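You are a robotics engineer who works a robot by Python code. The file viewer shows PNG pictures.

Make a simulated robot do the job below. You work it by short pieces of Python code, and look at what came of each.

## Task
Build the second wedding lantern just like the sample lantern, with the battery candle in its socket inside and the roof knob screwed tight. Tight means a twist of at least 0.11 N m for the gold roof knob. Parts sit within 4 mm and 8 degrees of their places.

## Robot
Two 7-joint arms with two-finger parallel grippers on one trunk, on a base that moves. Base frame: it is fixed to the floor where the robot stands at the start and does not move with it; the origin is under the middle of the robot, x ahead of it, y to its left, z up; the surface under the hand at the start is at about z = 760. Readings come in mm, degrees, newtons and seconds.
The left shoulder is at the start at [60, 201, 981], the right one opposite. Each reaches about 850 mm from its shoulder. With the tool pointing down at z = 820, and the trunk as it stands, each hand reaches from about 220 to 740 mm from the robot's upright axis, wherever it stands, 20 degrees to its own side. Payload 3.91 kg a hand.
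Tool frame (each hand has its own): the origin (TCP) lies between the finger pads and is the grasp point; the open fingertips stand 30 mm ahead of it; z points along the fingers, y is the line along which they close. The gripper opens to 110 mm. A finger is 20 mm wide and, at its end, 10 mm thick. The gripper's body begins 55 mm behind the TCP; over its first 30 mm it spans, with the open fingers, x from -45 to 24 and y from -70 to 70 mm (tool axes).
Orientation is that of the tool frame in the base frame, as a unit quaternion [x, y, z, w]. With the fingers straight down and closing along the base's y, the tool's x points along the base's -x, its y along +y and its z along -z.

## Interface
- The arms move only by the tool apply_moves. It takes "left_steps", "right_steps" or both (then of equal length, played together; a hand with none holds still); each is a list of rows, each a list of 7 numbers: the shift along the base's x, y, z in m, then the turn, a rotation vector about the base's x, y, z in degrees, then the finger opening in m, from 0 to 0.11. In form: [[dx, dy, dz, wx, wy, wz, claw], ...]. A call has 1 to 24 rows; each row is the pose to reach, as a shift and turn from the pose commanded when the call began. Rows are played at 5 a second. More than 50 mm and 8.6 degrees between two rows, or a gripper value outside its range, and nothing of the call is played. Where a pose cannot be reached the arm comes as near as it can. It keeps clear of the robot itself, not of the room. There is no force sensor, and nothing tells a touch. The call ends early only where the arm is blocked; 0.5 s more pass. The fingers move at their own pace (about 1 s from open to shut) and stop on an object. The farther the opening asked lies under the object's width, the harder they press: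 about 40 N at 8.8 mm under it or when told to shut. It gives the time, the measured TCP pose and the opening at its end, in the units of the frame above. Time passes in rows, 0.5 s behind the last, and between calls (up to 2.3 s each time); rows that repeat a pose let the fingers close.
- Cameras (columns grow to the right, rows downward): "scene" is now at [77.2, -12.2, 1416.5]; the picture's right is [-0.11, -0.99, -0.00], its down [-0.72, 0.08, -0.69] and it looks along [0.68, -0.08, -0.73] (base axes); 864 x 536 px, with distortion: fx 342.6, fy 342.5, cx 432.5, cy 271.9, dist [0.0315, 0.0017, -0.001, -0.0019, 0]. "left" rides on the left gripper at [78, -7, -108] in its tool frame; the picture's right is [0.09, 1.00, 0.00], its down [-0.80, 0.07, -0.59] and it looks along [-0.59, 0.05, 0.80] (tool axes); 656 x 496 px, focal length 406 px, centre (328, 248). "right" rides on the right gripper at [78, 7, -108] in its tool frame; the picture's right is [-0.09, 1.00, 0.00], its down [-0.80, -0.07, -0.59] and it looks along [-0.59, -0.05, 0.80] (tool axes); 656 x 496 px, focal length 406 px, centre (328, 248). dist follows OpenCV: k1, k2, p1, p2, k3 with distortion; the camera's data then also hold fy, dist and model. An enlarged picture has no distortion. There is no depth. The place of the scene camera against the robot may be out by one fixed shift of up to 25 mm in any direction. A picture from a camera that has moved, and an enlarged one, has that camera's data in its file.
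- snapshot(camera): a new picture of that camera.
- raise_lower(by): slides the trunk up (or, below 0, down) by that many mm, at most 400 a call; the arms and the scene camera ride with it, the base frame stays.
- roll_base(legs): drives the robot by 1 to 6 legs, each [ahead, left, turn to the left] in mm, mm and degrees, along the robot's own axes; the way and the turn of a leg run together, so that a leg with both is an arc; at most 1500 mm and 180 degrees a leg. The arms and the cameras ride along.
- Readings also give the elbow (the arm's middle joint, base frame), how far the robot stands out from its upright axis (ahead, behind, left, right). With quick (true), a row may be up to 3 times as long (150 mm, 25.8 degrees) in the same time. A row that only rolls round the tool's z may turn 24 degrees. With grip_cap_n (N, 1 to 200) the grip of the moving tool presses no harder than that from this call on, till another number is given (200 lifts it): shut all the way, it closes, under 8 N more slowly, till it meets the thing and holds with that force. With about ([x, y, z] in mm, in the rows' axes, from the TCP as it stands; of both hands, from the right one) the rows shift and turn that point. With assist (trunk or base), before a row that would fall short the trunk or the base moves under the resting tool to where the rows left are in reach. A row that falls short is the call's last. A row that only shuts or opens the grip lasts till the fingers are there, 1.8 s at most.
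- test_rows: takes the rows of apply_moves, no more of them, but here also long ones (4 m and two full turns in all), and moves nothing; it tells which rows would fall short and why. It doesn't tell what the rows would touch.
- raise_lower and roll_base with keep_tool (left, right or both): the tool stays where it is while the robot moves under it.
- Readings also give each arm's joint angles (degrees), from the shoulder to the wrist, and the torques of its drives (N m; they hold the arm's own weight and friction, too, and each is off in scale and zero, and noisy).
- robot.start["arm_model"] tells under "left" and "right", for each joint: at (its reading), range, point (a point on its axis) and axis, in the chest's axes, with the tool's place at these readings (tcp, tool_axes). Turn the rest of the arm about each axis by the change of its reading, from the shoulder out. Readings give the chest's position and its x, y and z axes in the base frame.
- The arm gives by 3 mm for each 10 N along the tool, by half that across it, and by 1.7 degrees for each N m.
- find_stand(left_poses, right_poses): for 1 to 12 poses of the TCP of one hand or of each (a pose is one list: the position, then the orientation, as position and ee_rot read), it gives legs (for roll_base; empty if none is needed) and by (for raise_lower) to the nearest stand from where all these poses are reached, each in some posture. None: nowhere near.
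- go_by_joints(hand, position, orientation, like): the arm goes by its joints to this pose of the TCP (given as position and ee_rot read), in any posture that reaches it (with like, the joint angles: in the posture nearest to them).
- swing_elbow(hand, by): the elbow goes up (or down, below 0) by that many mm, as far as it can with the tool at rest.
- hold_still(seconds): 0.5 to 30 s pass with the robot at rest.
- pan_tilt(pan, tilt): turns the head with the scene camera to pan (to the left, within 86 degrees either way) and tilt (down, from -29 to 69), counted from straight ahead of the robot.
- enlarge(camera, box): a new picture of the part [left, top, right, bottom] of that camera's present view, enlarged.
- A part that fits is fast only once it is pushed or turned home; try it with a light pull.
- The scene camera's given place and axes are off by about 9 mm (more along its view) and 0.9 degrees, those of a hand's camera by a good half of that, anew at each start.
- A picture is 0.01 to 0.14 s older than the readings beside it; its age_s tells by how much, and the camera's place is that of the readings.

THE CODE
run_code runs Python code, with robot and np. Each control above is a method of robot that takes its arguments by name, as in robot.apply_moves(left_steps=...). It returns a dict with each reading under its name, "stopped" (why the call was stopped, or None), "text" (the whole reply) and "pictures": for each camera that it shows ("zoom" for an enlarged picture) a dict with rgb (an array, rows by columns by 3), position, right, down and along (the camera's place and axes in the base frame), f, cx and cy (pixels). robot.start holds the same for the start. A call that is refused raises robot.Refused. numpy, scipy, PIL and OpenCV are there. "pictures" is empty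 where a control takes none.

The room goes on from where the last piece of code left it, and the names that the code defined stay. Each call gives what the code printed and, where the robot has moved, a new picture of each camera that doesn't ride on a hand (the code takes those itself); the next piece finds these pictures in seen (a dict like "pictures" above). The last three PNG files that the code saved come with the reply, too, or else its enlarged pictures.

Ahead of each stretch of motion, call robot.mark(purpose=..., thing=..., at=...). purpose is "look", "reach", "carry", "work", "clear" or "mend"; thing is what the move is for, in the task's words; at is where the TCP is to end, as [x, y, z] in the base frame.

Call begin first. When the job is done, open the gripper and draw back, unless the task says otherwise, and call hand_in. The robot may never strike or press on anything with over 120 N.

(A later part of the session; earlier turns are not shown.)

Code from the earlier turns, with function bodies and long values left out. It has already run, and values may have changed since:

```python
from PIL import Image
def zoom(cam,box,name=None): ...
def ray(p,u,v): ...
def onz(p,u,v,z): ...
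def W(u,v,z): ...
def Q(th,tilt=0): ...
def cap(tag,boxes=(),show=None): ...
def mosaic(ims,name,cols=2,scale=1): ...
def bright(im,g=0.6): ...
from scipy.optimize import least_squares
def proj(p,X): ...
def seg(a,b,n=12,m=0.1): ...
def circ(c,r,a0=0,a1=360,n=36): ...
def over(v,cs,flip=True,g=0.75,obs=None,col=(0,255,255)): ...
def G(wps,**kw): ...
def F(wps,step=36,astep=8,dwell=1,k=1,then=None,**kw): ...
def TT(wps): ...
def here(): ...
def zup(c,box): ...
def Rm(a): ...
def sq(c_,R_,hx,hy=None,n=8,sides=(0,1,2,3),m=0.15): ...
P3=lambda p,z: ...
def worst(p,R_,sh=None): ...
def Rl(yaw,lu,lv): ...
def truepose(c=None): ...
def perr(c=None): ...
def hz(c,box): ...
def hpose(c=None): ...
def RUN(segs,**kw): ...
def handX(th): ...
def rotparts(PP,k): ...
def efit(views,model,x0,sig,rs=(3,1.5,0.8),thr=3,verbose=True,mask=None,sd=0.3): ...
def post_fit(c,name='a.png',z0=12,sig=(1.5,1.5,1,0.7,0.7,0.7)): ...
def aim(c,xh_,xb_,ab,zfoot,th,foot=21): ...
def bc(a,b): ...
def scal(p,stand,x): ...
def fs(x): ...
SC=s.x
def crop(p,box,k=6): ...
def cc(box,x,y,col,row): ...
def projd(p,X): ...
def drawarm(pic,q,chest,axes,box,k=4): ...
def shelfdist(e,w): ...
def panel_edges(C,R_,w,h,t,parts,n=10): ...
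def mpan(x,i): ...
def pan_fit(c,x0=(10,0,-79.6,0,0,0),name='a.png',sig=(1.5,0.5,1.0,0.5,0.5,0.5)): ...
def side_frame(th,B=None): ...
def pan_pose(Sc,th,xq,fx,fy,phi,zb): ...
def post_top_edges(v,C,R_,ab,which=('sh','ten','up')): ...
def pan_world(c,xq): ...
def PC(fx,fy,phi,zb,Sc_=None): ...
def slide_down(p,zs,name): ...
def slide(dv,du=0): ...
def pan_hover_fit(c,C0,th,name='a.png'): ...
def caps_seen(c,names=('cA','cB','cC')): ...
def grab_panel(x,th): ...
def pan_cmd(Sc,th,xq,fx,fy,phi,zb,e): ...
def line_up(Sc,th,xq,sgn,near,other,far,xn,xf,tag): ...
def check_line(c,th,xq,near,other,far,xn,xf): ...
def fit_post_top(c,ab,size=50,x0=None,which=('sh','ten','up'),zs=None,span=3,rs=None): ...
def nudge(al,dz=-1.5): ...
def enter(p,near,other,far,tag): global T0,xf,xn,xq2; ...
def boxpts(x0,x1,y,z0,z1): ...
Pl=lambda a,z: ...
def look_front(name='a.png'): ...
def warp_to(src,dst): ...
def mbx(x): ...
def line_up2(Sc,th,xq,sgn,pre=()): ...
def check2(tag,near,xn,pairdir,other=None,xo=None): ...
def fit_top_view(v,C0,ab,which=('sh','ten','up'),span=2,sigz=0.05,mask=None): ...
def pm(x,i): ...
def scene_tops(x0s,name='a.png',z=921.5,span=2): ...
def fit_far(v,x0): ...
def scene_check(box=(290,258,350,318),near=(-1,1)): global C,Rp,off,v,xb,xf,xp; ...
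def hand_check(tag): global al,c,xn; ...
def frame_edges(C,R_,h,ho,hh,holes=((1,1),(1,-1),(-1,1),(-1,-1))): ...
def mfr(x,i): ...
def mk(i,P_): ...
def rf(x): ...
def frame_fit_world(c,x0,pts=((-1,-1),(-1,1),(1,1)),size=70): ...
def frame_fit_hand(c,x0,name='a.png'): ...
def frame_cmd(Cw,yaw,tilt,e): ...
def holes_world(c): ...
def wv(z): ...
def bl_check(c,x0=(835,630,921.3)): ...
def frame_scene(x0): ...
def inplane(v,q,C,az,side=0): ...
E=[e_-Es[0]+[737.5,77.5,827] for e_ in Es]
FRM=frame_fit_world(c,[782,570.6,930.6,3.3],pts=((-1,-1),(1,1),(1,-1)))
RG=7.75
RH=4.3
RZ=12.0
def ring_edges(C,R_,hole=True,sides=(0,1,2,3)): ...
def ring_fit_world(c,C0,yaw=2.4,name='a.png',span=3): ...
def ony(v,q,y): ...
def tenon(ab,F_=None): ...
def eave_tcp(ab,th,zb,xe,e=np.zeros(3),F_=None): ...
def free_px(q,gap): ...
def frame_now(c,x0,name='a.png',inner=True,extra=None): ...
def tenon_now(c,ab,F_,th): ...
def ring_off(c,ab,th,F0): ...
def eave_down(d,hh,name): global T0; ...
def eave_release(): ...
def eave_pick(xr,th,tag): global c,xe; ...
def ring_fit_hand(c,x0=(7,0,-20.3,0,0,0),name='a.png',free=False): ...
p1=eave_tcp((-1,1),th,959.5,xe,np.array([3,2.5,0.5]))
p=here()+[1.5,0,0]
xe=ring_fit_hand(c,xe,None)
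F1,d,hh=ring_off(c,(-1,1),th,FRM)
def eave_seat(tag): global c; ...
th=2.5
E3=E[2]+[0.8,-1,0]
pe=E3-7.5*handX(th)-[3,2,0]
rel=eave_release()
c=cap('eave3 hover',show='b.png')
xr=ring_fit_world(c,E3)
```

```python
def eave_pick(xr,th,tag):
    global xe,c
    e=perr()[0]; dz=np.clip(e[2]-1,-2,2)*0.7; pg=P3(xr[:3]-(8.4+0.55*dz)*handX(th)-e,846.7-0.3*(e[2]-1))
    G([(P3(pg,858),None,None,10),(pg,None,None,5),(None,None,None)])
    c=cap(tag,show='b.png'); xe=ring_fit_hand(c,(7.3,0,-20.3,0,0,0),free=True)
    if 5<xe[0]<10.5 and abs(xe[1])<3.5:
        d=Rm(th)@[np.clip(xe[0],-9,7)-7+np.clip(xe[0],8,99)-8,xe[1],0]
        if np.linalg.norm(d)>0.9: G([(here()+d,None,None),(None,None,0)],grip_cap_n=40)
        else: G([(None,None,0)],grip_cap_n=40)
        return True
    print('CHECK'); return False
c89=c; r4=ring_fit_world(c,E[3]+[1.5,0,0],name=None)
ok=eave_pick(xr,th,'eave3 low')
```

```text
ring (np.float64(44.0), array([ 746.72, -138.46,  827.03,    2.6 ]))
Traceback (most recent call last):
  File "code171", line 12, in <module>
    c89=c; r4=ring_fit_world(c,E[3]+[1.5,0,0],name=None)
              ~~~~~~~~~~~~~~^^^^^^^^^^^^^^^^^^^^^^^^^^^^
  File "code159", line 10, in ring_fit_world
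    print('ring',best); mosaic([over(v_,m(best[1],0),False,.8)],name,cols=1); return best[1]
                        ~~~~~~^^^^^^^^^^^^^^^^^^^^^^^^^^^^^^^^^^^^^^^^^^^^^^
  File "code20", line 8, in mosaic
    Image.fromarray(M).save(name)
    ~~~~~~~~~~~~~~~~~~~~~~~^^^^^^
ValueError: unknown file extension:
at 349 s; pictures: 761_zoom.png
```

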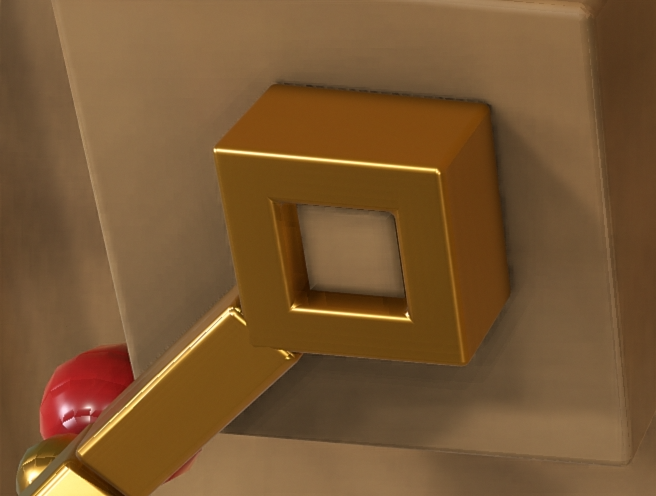

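```python
E4=np.array([746.0,-139.2,827])
ok=eave_pick(xr,th,'eave3 low')
```

```text
t 350.9 at [735.61 -69.49 846.5 ] ang [2.57 0.49 0.15] err [4.6  1.65 0.42] gap 27.7 J [13.1, 51.6, -22.0, 68.2, -0.8, 53.7, 42.4] T [-6.82, -15.27, -0.1, -4.2, -0.06, -0.04, 0.07] elb [ 543.33   91.63 1240.6 ] None
   shelf clearance of forearm axis 194
90 eave3 low cam in tool [  78.47   -7.27 -108.45] [  89  996   -1 -801   71 -595 -592   53  804] ['stopped', 'text', 'taken', 'pictures']
in hand (np.float64(61.0), array([  7.95,   1.94, -20.19,   0.05,   0.21,  -0.02]))
t 352.0 at [734.96 -67.59 848.  ] ang [2.1  0.51 0.26] err [4.03 1.6  1.92] gap 14.7 J [13.3, 51.4, -21.9, 68.5, -0.9, 53.5, 41.7] T [-6.98, -14.05, -0.14, -3.51, -0.11, 0.16, 0.08] elb [ 542.83   94.77 1240.1 ] None
   shelf clearance of forearm axis 193
at 352 s; pictures: scene, b.png, a.png
```

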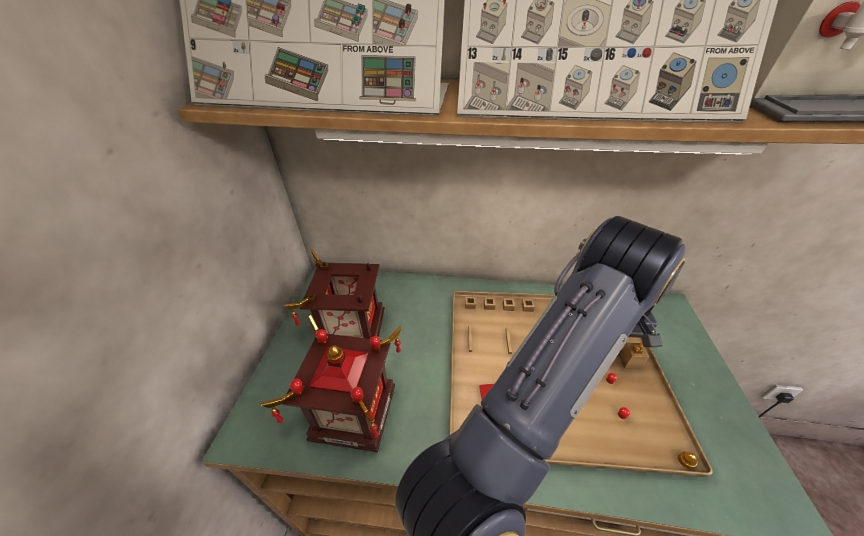

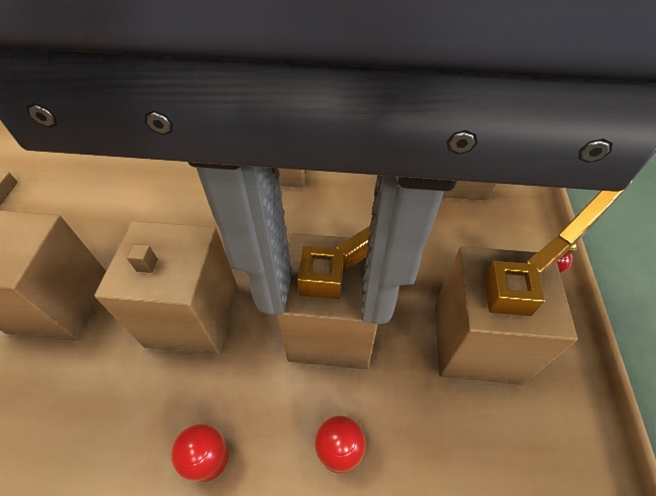

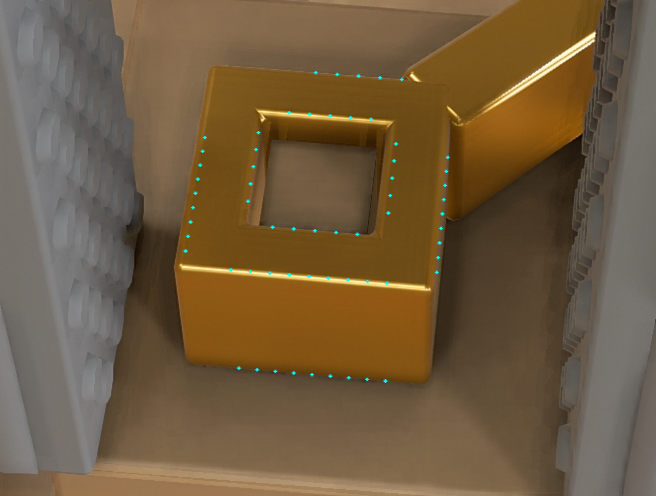

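```python
xe=np.array([7.9,0,-20.3,0,0,0]); FRM=np.array([782.0,570.8,930.6,3.4])
th=3.4; p1=eave_tcp((1,-1),th,959.5,xe,np.array([3,2.7,0.5])); print(p1,worst(p1,Q(0)))
robot.mark(purpose='carry',thing='third eave to the back-right tenon',at=list(W(p1[0],p1[1],963)))
p=here()
RUN([([(P3(p,866),None,None)],5,8,0,0),([((735,-45,915),None,None),((800,330,965),Q(th),None),((825,440,984),None,None)],34,8.3,1,0),([((828,478,991),None,None),(p1,None,None)],16,6,1,1)])
c=cap('eave3 over',show='b.png'); print(perr()[0])
xe=ring_fit_hand(c,xe,None); F1,d,hh=ring_off(c,(1,-1),th,FRM)
```

```text
[828.74 516.56 991.3 ] (580, 69)
33 rows
t 359.8 at [832.11 519.69 993.2 ] ang [ 2.93  0.11 -0.02] err [3.37 3.13 1.9 ] gap 14.7 J [78.1, 33.3, -26.4, 52.2, 17.2, 77.3, -30.7] T [-1.31, -16.35, -1.56, -4.87, -0.04, 0.04, 0.05] elb [ 579.38  349.67 1267.9 ] None
   shelf clearance of forearm axis 69
91 eave3 over cam in tool [  77.54   -6.91 -105.85] [  89  996   -2 -800   70 -595 -593   55  803] ['stopped', 'text', 'taken', 'pictures']
[3.37 3.24 0.71]
in hand (np.float64(43.0), array([  7.58,   0.18, -20.16,   0.13,   0.28,   0.01]))
frame (np.float64(230.0), array([781.66, 570.69, 930.27,   3.61]))
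fit [839.23 519.6 ] n 26 inl 1.00 med 0.14
ring bottom [839.6  520.38 959.83] tenon [839.48 519.83 930.27] [839.23 519.6 ] ring - tenon [0.37 0.78] height over frame 29.563874794386493 yaw -0.6549569035040923
at 360 s; pictures: scene, b.png, a.png, c.png
```

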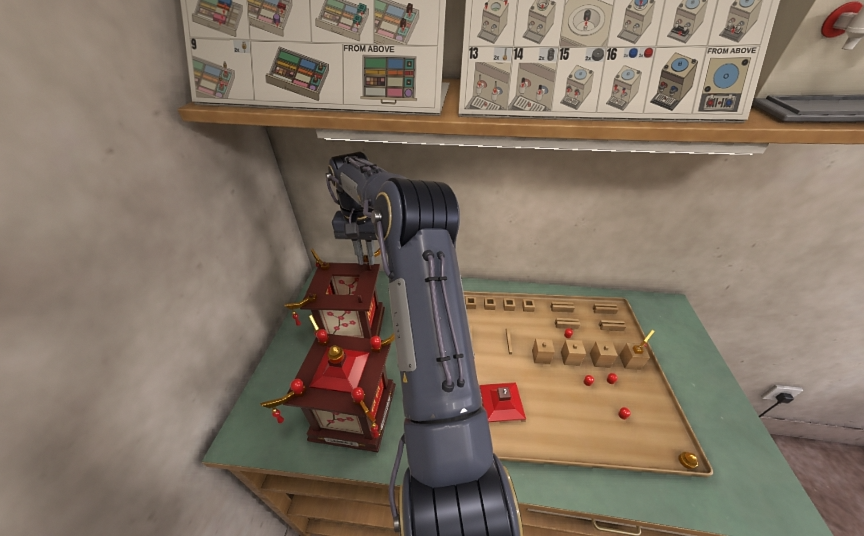

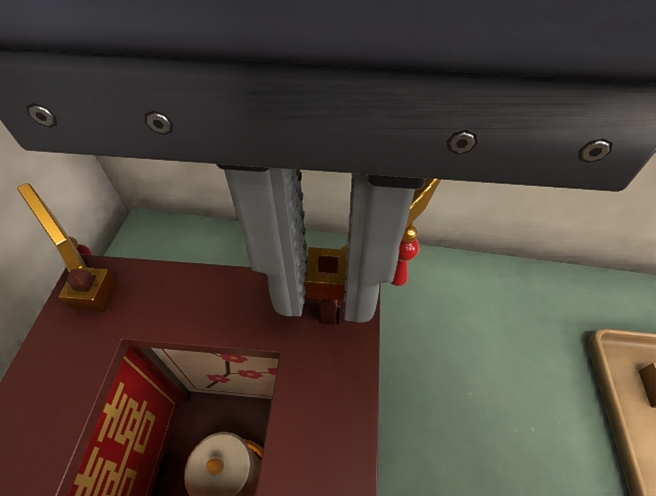

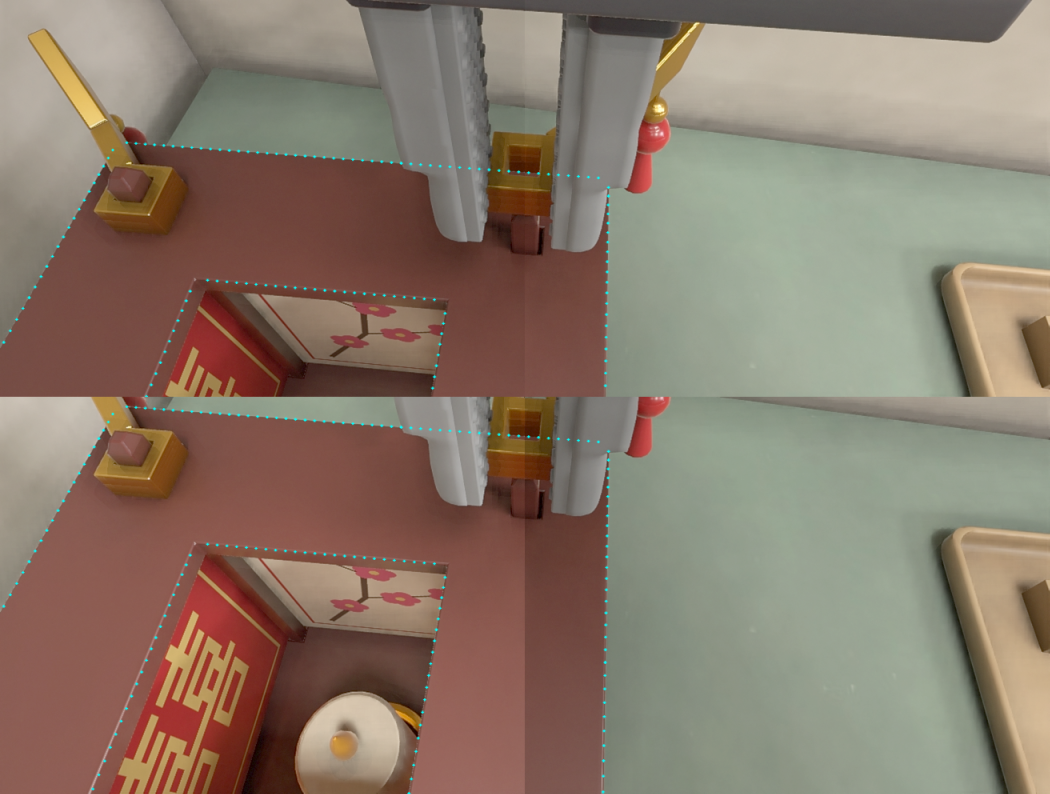

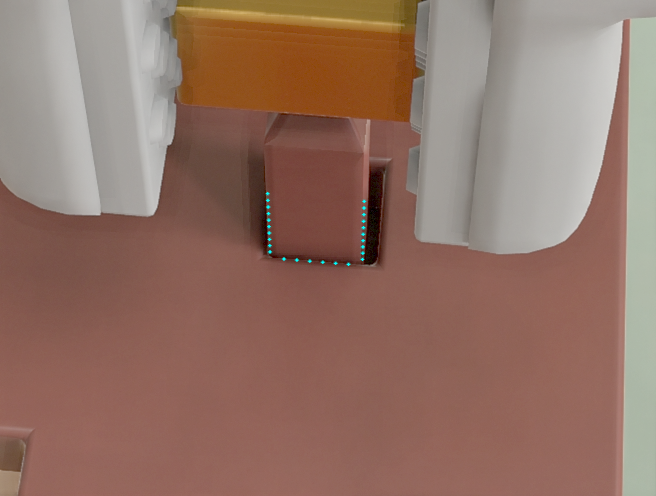

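```python
zs=eave_down(d*0.8,hh+0.3,'third eave')
h_=eave_seat('eave3 seated')
if h_<12.9:
    RUN(eave_release())
    th=2.5; pe=E4-7.8*handX(th)-[3.7,2.5,0]
    robot.mark(purpose='reach',thing='fourth eave',at=list(W(pe[0],pe[1],847.5)))
    F([((805,480,992),None,None),((785,400,980),None,28),((742,-30,912),Q(th),28),(P3(pe,876),Q(th),28)],step=38)
    c=cap('eave4 hover',show='b.png'); print(perr()[0])
    xr=ring_fit_world(c,E4)
```

```text
t 362.3 at [832.97 517.55 961.2 ] ang [2.93 0.   0.  ] err [4.52 1.62 2.76] gap 14.7 J [78.0, 35.0, -26.0, 54.8, 17.7, 73.1, -31.1] T [-0.9, -14.31, -1.23, -3.85, 0.01, 0.02, 0.07] elb [ 584.24  349.89 1257.5 ] None
   shelf clearance of forearm axis 91
push [ 0.02  0.45 -3.77]
92 eave3 seated cam in tool [  77.2    -6.94 -108.9 ] [  90  996   -2 -801   71 -594 -592   55  804] ['stopped', 'text', 'taken', 'pictures']
in hand (np.float64(42.0), array([  7.52,   0.2 , -20.01,   0.29,   0.23,   0.02]))
frame (np.float64(172.0), array([782.79, 570.49, 929.66,   3.47]))
ring top over frame 11.821715595676665
6 rows
t 364.0 at [830.52 517.75 994.1 ] ang [2.93 0.02 0.11] err [2.07 1.82 2.1 ] gap 25.5 J [77.8, 32.6, -26.4, 52.9, 16.8, 77.2, -30.5] T [-0.49, -15.64, -1.42, -5.26, 0.09, 0.13, 0.14] elb [ 575.35  349.24 1267.8 ] None
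   shelf clearance of forearm axis 67
t 369.3 at [ 737.04 -139.57  877.6 ] ang [1.99 0.4  0.28] err [2.53 2.47 1.6 ] gap 27.6 J [10.8, 58.0, -19.8, 50.9, -2.0, 65.8, 47.6] T [-8.99, -16.17, 0.4, -4.86, 0.03, 0.04, 0.04] elb [ 536.88   65.46 1210.7 ] None
   shelf clearance of forearm axis 189
93 eave4 hover cam in tool [  76.75   -6.86 -108.2 ] [  91  996    2 -801   75 -593 -591   53  805] ['stopped', 'text', 'taken', 'pictures']
[2.87 2.55 1.54]
ring (np.float64(48.0), array([ 746.29, -138.68,  826.98,    2.53]))
at 369 s; pictures: scene, c.png, b.png, a.png
```

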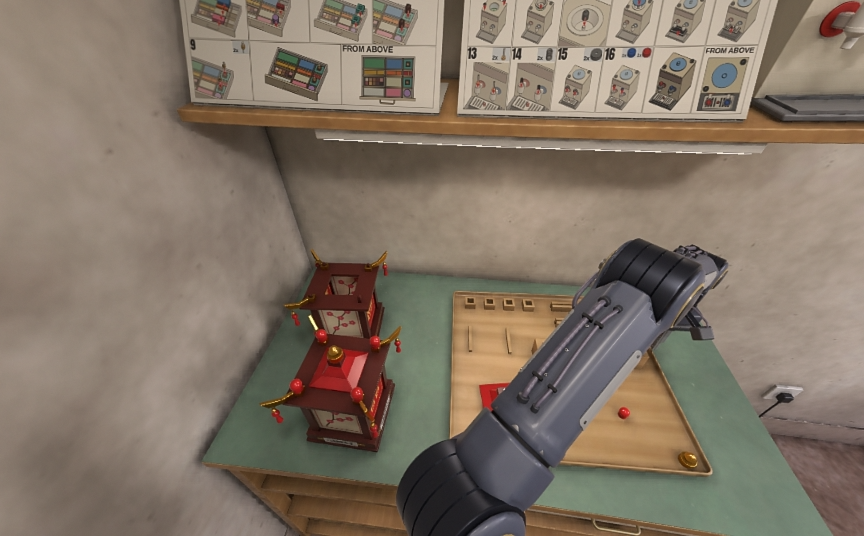

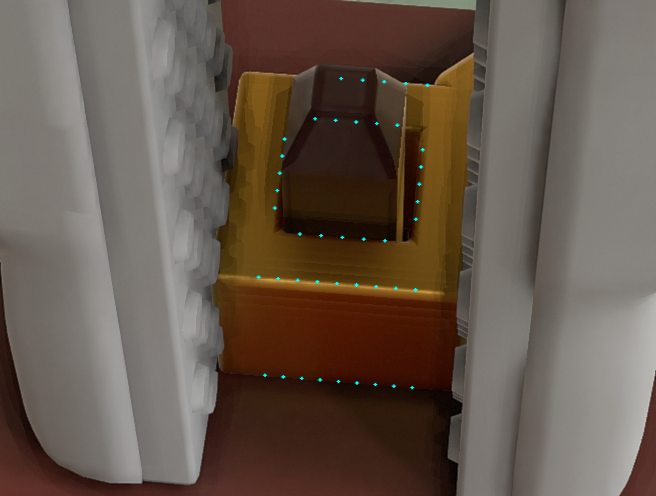

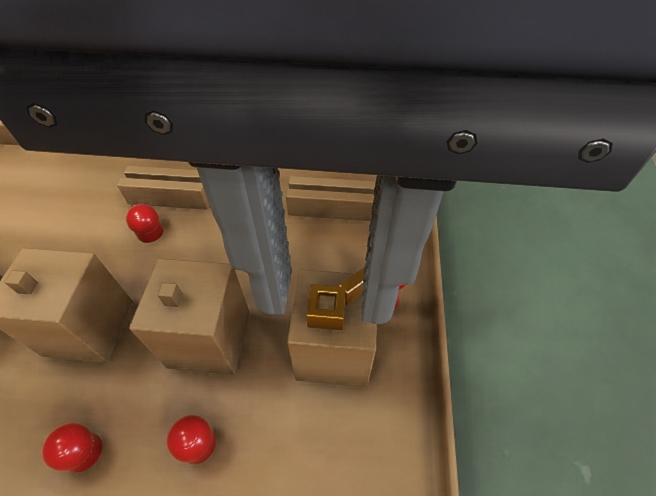

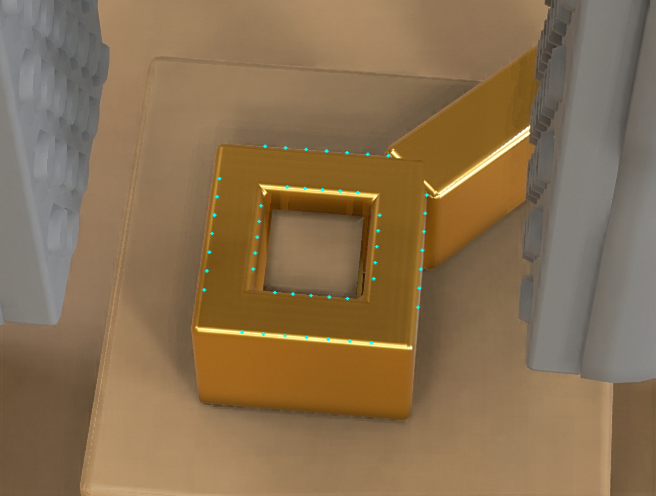

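```python
ok=eave_pick(xr,th,'eave4 low')
if ok:
    xe=np.array([np.clip(xe[0],7,8),0,-20.3,0,0,0])
    th=-86.6; p1=eave_tcp((-1,-1),th,959.5,xe,np.array([3,2.7,0.5])); print(p1,worst(p1,Q(0)))
    robot.mark(purpose='carry',thing='fourth eave to the front-right tenon',at=list(W(p1[0],p1[1],963)))
    p=here()
    RUN([([(P3(p,866),None,None)],5,8,0,0),([((735,-120,918),None,None),((742,330,970),Q(-72),None),((735,440,988),Q(th),None)],34,8.3,1,0),([((729,480,991),None,None),(p1,None,None)],16,6,1,1)])
    c=cap('eave4 over',show='b.png'); print(perr()[0])
    xe=ring_fit_hand(c,xe,None); F1,d,hh=ring_off(c,(-1,-1),th,FRM)
```

```text
t 371.5 at [ 737.21 -140.79  847.1 ] ang [1.99 0.4  0.28] err [2.39 0.82 0.56] gap 27.6 J [11.9, 60.9, -19.5, 50.6, -1.7, 63.0, 47.5] T [-8.31, -16.28, 0.26, -5.07, 0.05, 0.16, 0.04] elb [ 542.45   56.38 1197.6 ] None
   shelf clearance of forearm axis 208
94 eave4 low cam in tool [  75.55   -7.81 -108.32] [  90  996    1 -801   73 -594 -591   53  805] ['stopped', 'text', 'taken', 'pictures']
in hand (np.float64(61.0), array([  8.69,   1.71, -20.04,   0.15,   0.2 ,  -0.01]))
t 372.6 at [ 737.47 -137.67  846.9 ] ang [1.99 0.51 0.26] err [2.03 2.2  0.36] gap 14.4 J [12.1, 60.5, -19.5, 51.1, -1.7, 62.8, 47.2] T [-8.32, -15.94, 0.04, -5.0, -0.09, 0.2, 0.06] elb [ 543.27   56.49 1198.5 ] None
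   shelf clearance of forearm axis 206
[726.35 518.49 991.3 ] (493, 100)
35 rows
t 381.0 at [728.94 520.75 990.9 ] ang [-86.85   0.2   -0.28] err [ 2.59  2.26 -0.4 ] gap 14.4 J [81.5, 17.2, -21.5, 80.3, 10.8, 64.2, -125.5] T [-0.39, -12.69, -1.15, -4.94, -0.05, 0.06, 0.12] elb [ 510.67  347.5  1333.1 ] None
   shelf clearance of forearm axis 99
95 eave4 over cam in tool [  79.35   -6.06 -107.69] [  90  996   -1 -801   72 -594 -591   54  805] ['stopped', 'text', 'taken', 'pictures']
[ 3.05  3.24 -0.71]
in hand (np.float64(43.0), array([  8.26,  -0.04, -20.33,  -0.04,   0.68,  -0.  ]))
frame (np.float64(215.0), array([782.2 , 570.28, 929.45,   3.86]))
fit [729.83 512.85] n 24 inl 0.96 med 0.03
ring bottom [729.66 513.62 958.23] tenon [730.49 512.27 929.45] [729.83 512.85] ring - tenon [-0.18  0.77] height over frame 28.78193415743624 yaw -90.65617621776215
at 381 s; pictures: scene, b.png, a.png, c.png
```

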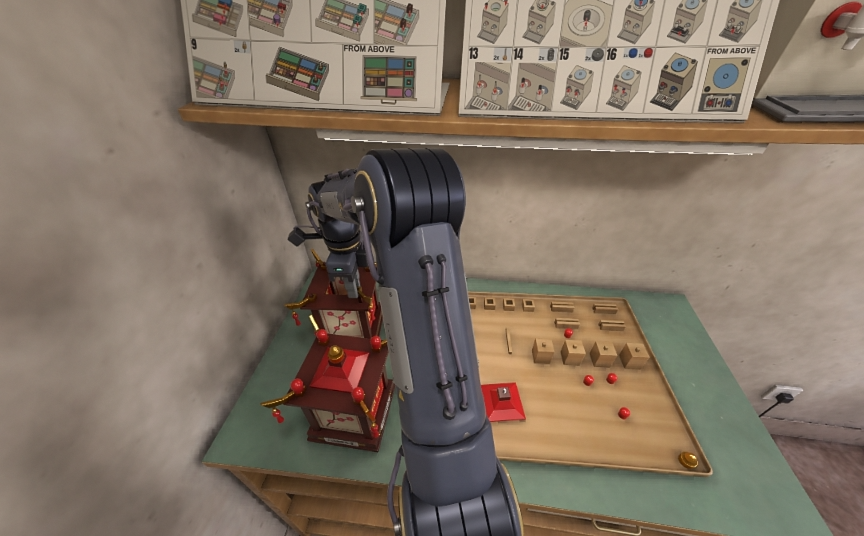

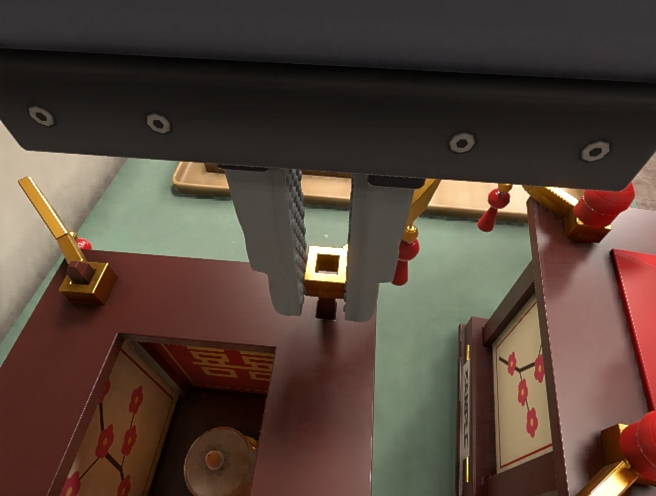

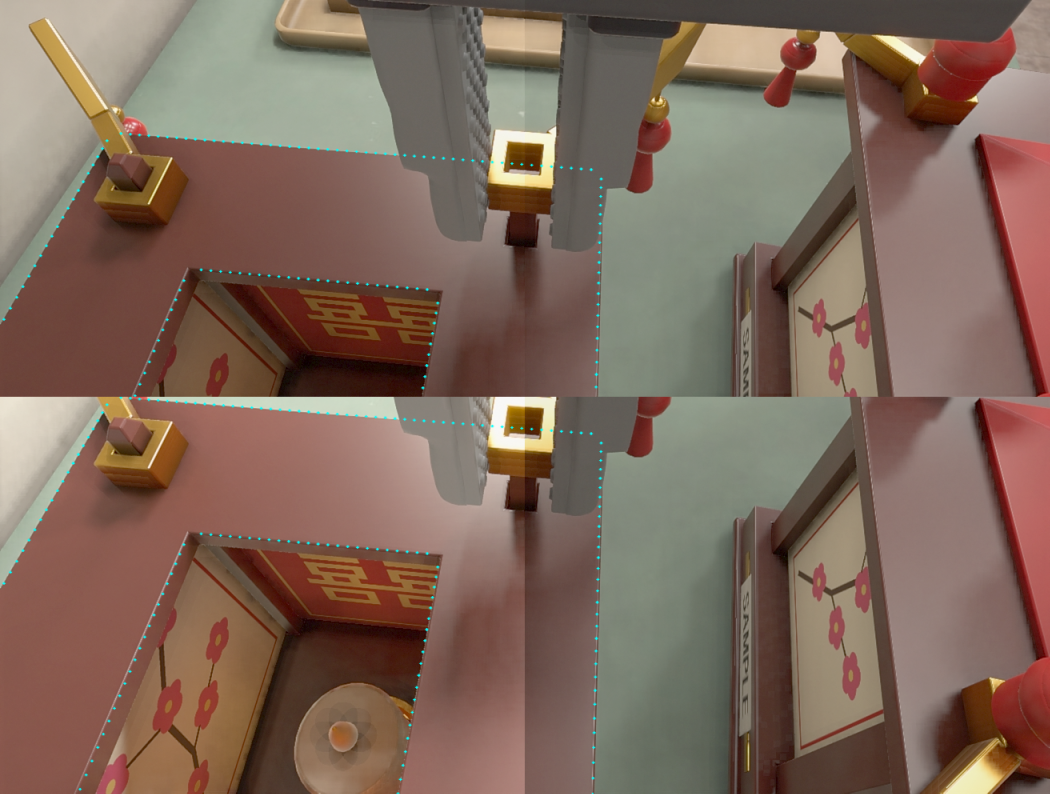

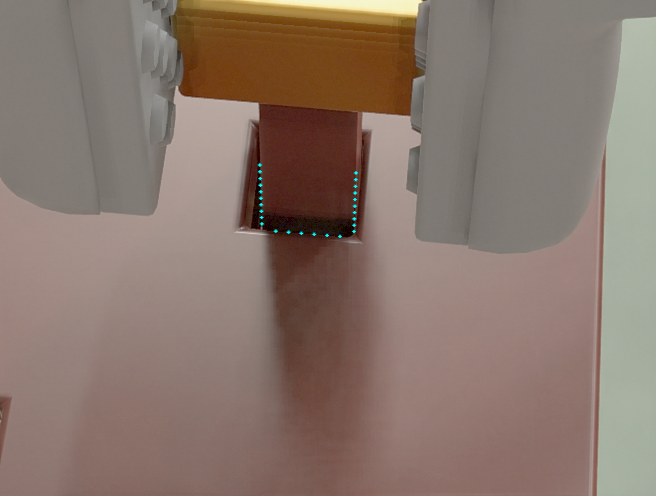

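```python
zs=eave_down(np.array([-0.2,2.0]),hh+0.3,'fourth eave')
h_=eave_seat('eave4 seated')
```

```text
t 383.5 at [729.05 519.39 963.2 ] ang [-86.85   0.29  -0.21] err [2.5  2.9  3.98] gap 14.4 J [81.6, 19.4, -21.0, 82.6, 11.8, 59.7, -126.0] T [-0.84, -11.63, -0.63, -3.33, 0.03, 0.01, 0.1] elb [ 521.46  344.49 1326.5 ] None
   shelf clearance of forearm axis 121
push [-1.31 -1.7  -2.27]
96 eave4 seated cam in tool [  77.65   -7.41 -106.38] [  90  996   -2 -801   71 -595 -592   55  804] ['stopped', 'text', 'taken', 'pictures']
in hand (np.float64(40.0), array([  8.24,  -0.02, -20.33,  -0.09,   0.7 ,  -0.01]))
frame (np.float64(155.0), array([783.92, 568.94, 927.61,   3.56]))
ring top over frame 14.27115783476279
at 384 s; pictures: scene, b.png, c.png
```

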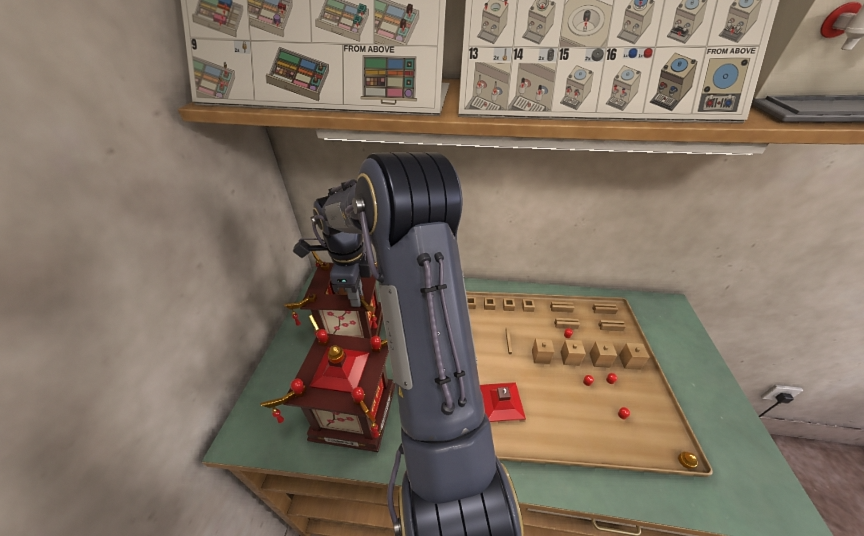

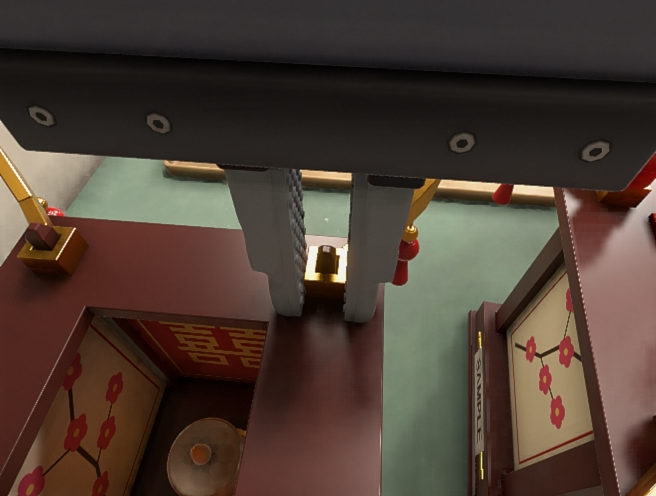

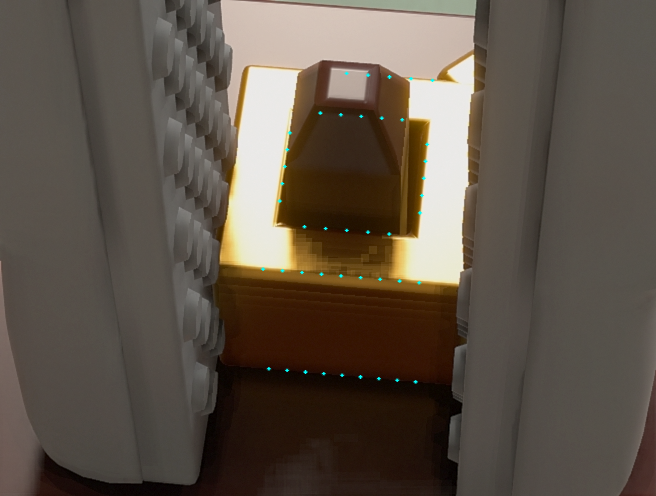

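```python
zr=scal(zoom('scene',[470,375,545,428]),1,SC); Image.fromarray(bright(zr['rgb'],.7)).save('a.png')
zsm=scal(zoom('scene',[295,330,385,390]),1,SC); Image.fromarray(bright(zsm['rgb'],.7)).save('b.png')
zk=scal(zoom('scene',[664,444,712,474]),1,SC); Image.fromarray(bright(zk['rgb'],.7)).save('c.png')
print(zr['position'])
```

```text
[ 212.67  288.3  1511.51]
at 384 s; pictures: a.png, b.png, c.png
```

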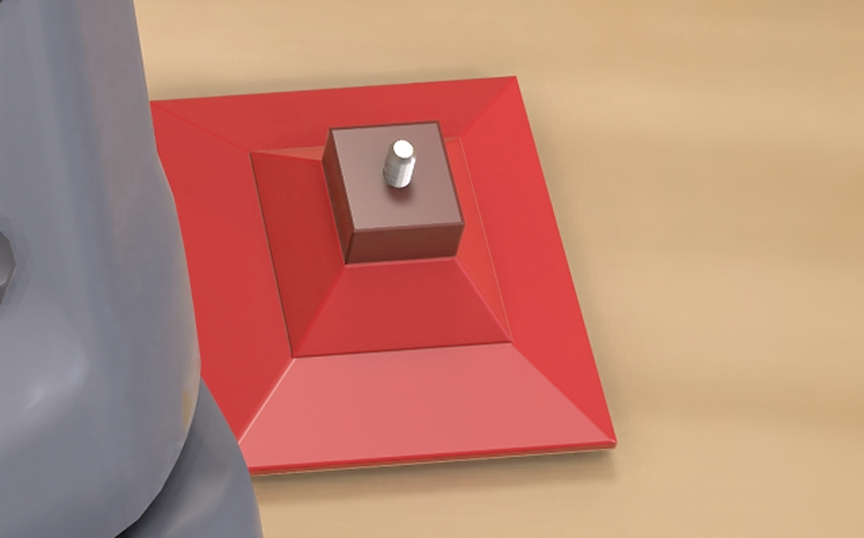

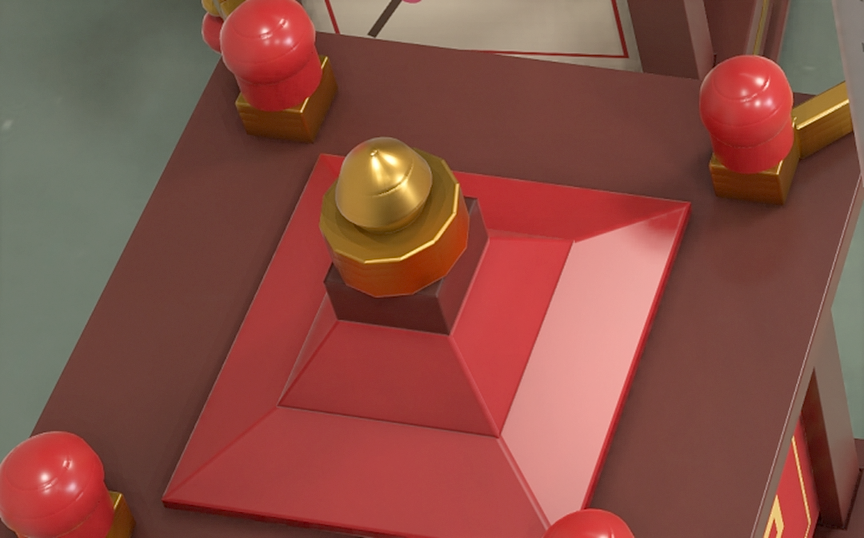

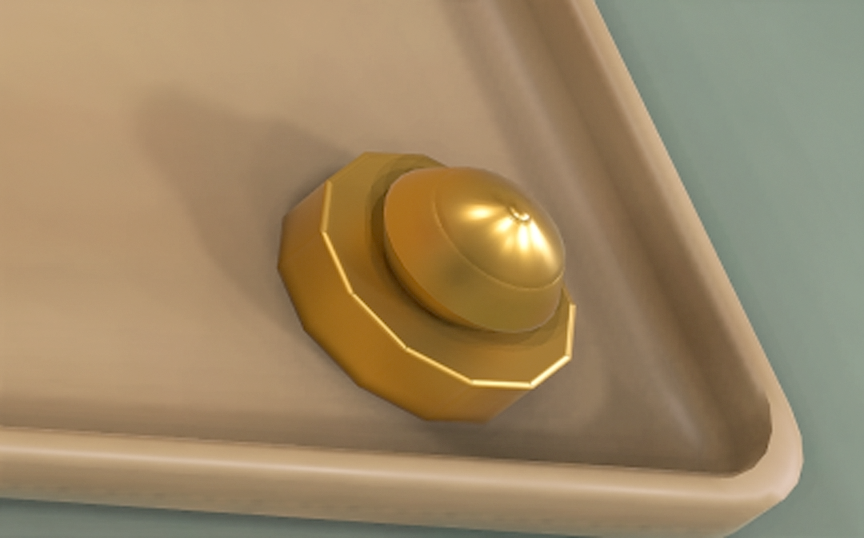

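```python
def lev(x,k,a,b): # x: u,v,yaw,z0, then (half,dz) for plate, mid, block foot, block top
    h,dz={0:(x[4],0),1:(x[5],x[6]),2:(x[7],x[8]),3:(x[7],x[9])}[k]
    return np.array([x[0],x[1],x[3]+dz])+Rm(x[2])@[a*h,b*h,0]
oS=[(0,1,1,(321,154)),(0,1,-1,(690,203)),(0,-1,1,(164,499)),(1,1,-1,(574,241)),(1,-1,-1,(498,436)),(1,-1,1,(279,406)),(2,-1,1,(337,320)),(2,-1,-1,(449,334)),(2,1,-1,(488,232)),(3,1,-1,(477,199)),(3,-1,1,(325,281))]
oR=[(0,1,-1,(516,77)),(0,-1,-1,(616,440)),(1,1,1,(251,153)),(1,1,-1,(463,139)),(1,-1,-1,(511,342)),(1,-1,1,(294,357)),(2,-1,1,(346,264)),(2,-1,-1,(456,257)),(3,1,1,(331,130)),(3,1,-1,(438,122)),(3,-1,-1,(463,223)),(3,-1,1,(353,230))]
def rf(y):
    xs=np.r_[y[0:3],932.6,y[7:]]; xr_=np.r_[y[3:7],y[7:]]
    return np.concatenate([proj(zsm,lev(xs,k,a,b))[0]-q for k,a,b,q in oS]+[proj(zr,lev(xr_,k,a,b))[0]-q for k,a,b,q in oR])
s=least_squares(rf,[550,500,3,603,177,3,775,42,24,12,12,30,44]); y=s.x; print(y,np.abs(s.fun).max())
Cs=np.array([y[0],y[1],0]); Cr=np.array([y[3],y[4],0])
def onaxis(v,q,C):
    o,r=ray(v,*q); s_=((C-o)[:2]@r[:2])/(r[:2]@r[:2]); X_=o+s_*r; return np.round(X_-C,1)
print('screw top',onaxis(zr,(403,149),Cr),'screw foot',onaxis(zr,(398,176),Cr),'knob tip',onaxis(zsm,(377,148),Cs))
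```

```text
[555.6  504.5   -2.8  609.67 175.69   9.98 766.2   43.13  23.94   8.97  11.97  25.77  39.29] 3.5046202215888798
screw top [  0.1   0.3 816.8] screw foot [ -0.   -0.2 805.7] knob tip [   0.5   -0.9 1002.8]
at 384 s; pictures: none, as the robot has not moved
```

```python
RUN(eave_release())
c=cap('eaves done',show='c.png')
th=-80; pe=np.array([606.,174.5,872])
wps=[((735,440,995),None,32),((715,300,965),None,38),((620,190,895),Q(th),40),(pe,None,40)]
TT(wps)
robot.mark(purpose='reach',thing='roof',at=list(W(pe[0],pe[1],830)))
F(wps,step=36)
c=cap('roof hover',show='b.png'); print(perr()[0])
```

```text
6 rows
t 385.2 at [728.27 517.57 991.3 ] ang [-86.85   0.29  -0.21] err [ 1.72  1.08 -0.7 ] gap 25.6 J [81.0, 16.5, -21.5, 81.1, 10.5, 63.9, -125.1] T [-0.62, -13.02, -1.07, -4.82, -0.07, 0.06, 0.13] elb [ 509.    343.06 1333.8 ] None
   shelf clearance of forearm axis 99
97 eaves done cam in tool [  77.67   -7.11 -109.98] [  88  996   -1 -800   70 -595 -593   53  803] ['stopped', 'text', 'taken', 'pictures']
every row is in reach
t 389.0 at [607.56 174.72 871.9 ] ang [-80.29   0.32  -0.03] err [ 1.56  0.22 -0.1 ] gap 39.7 J [33.4, 15.4, -11.9, 124.4, -24.1, 28.5, -39.5] T [-2.81, -8.91, 1.36, -2.47, 0.13, 0.11, 0.04] elb [ 496.44  272.66 1352.6 ] None
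   shelf clearance of forearm axis 235
98 roof hover cam in tool [  78.68   -6.56 -108.96] [  86  996   -1 -802   69 -594 -592   52  804] ['stopped', 'text', 'taken', 'pictures']
[1.65 0.85 0.23]
at 389 s; pictures: scene, c.png, b.png
```

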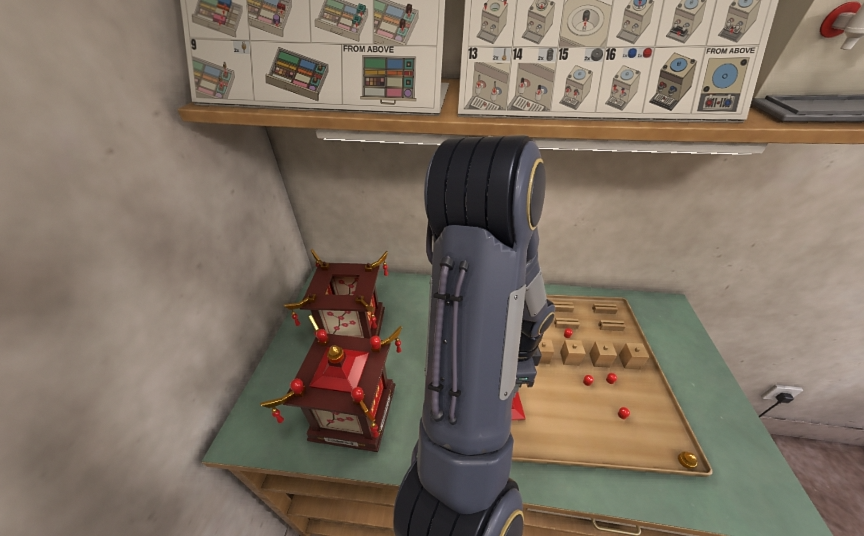

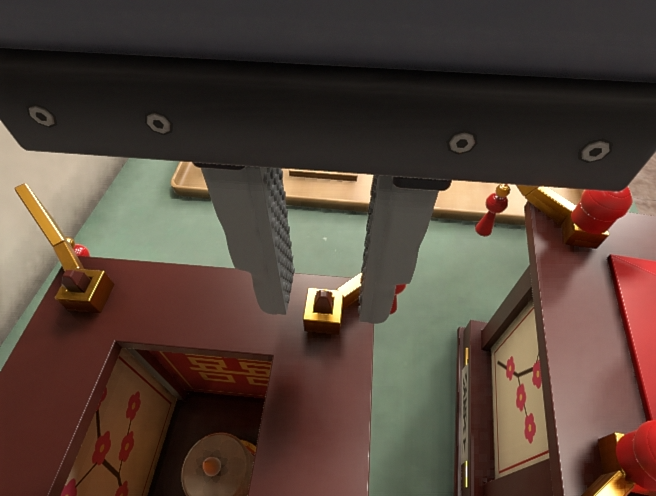

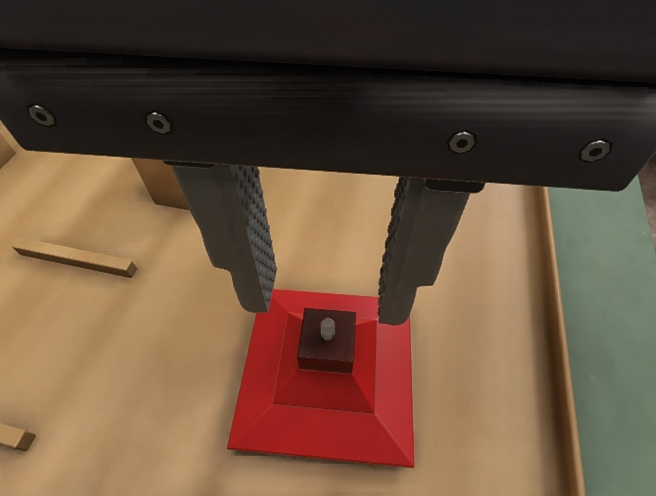

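```python
zh=zup(c,[205,275,445,456+1]); zh=zup(c,[195,280,455,476]); Image.fromarray(bright(zh['rgb'],.6)).save('a.png')
zb=zup(c,[272,295,382,378]); Image.fromarray(bright(zb['rgb'],.5)).save('b.png')
```

```text
at 389 s; pictures: a.png, b.png
```

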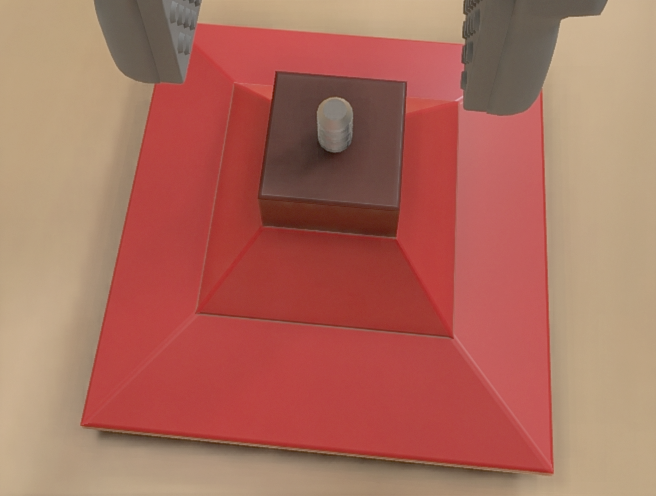

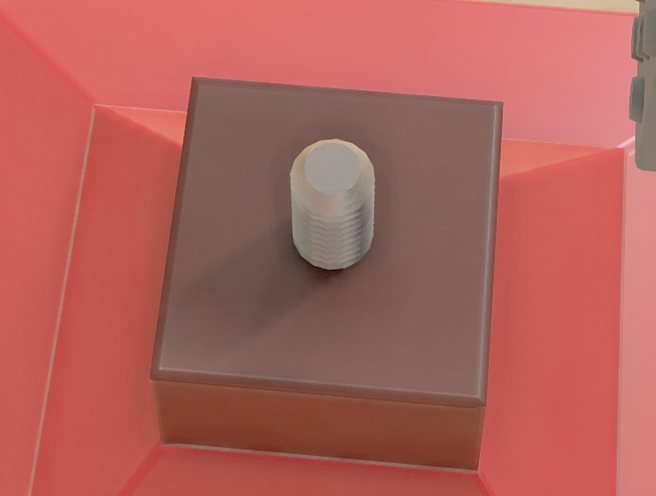

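```python
oH=[(zh,0,1,1,(82,424)),(zh,0,-1,1,(552,471)),(zh,1,1,1,(198,313)),(zh,1,-1,1,(452,337)),(zh,1,1,-1,(234,84)),(zh,1,-1,-1,(457,101)),(zb,3,1,-1,(193,77)),(zb,3,-1,-1,(503,101)),(zb,3,-1,1,(486,406)),(zb,3,1,1,(151,379)),(zb,2,1,1,(161,444)),(zb,2,-1,1,(478,471))]
def rf(y):
    xr_=np.r_[y[0:4],y[4:10]]; o=np.r_[y[10:13]]
    return np.concatenate([(proj(v_,lev(xr_,k,a,b))[0]-q)/(2 if v_ is zb else 1) for v_,k,a,b,q in oH]+[proj(zr,lev(xr_,k,a,b)+o)[0]-q for k,a,b,q in oR]+[o/1.0])
s=least_squares(rf,[606,176,10,772,42.5,24,9,12,26,39,0,0,0]); y=s.x; print(y,np.abs(s.fun).max()); RF=y[:10].copy()
Cr=np.array([y[0],y[1],0]); print('screw top',onaxis(zb,(333,167),Cr),'foot',onaxis(zb,(332,231),Cr), 'dia',np.linalg.norm(onz(zb,290,185,822)-onz(zb,376,190,822)))
```

```text
[605.99 177.57  10.21 773.06  42.72  23.71   8.76  11.9   25.11  38.99   0.01  -0.84   0.07] 3.8593248328228924
screw top [  0.    0.  823.4] foot [  0.1   0.  812.7] dia 6.049747183574939
at 389 s; pictures: none, as the robot has not moved
```

```python
e=perr()[0]; pg=np.array([606.0,177.6,831.3])-e
G([(P3(pg,845),Q(-79.6),38,12),(pg,None,36,5),(None,None,None),(None,None,0)],grip_cap_n=40)
def roof_fit_hand(c,x0,name='a.png'):
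    vs=[hz(c,b) for b in([160,345,320,466],[330,360,490,481],[272,215,382,298])]
    def m(x,i):
        C=np.array(x[:3]); R_=Rl(*x[3:6]); P_=lambda a,b,z=0:C+R_@[a,b,z]; h=RF[4]+.2; g=RF[5]; k=RF[7]
        if i==0: return [seg(P_(-h,h),P_(-h,5),14),seg(P_(-h,h),P_(-15,h),12),seg(P_(-g,g,RF[6]),P_(-g,3,RF[6]),8)]
        if i==1: return [seg(P_(-h,-h),P_(-h,-5),14),seg(P_(-h,-h),P_(-15,-h),12),seg(P_(-g,-g,RF[6]),P_(-g,-3,RF[6]),8)]
        return [seg(P_(k,-8,RF[9]),P_(k,8,RF[9]),8),seg(P_(-k,-8,RF[9]),P_(-k,8,RF[9]),8),circ(P_(0,0,RF[9]+11.3),1.85,n=12)]
    best=None
    for dx in(-1.5,0,1.5):
        x=efit(vs,m,np.array(x0)+[dx,0,0,0,0,0],[2,.7,1,.7,.5,.3],rs=(1.5,0.8,0.5),thr=1.0,verbose=False); sc=efit.q[0]*efit.q[1]
        if best is None or sc>best[0]: best=(sc,x)
    print('roof in hand',best); x=best[1]
    if name: mosaic([over(v_,m(x,i),False,.6) for i,v_ in enumerate(vs)],name,cols=3,scale=.75)
    return x
c=cap('roof gripped',show='b.png'); xrf=roof_fit_hand(c,[0,0,-58.2,0,0,0]); print(truepose(c)[0])
```

```text
t 391.2 at [606.56 179.92 832.5 ] ang [-79.97   0.56  -0.14] err [2.21 3.17 1.43] gap 22.9 J [34.8, 22.5, -13.5, 124.4, -25.3, 21.1, -38.6] T [-4.02, -9.2, 0.71, -1.77, 0.03, 0.13, 0.11] elb [ 522.57  250.69 1329.1 ] None
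   shelf clearance of forearm axis 230
99 roof gripped cam in tool [  77.94   -6.37 -109.93] [  87  996    1 -801   70 -594 -592   51  804] ['stopped', 'text', 'taken', 'pictures']
roof in hand (np.float64(60.0), array([  1.89,   0.1 , -60.16,  -0.12,   0.01,  -0.11]))
[606.79 180.19 833.32]
at 391 s; pictures: scene, b.png, a.png
```

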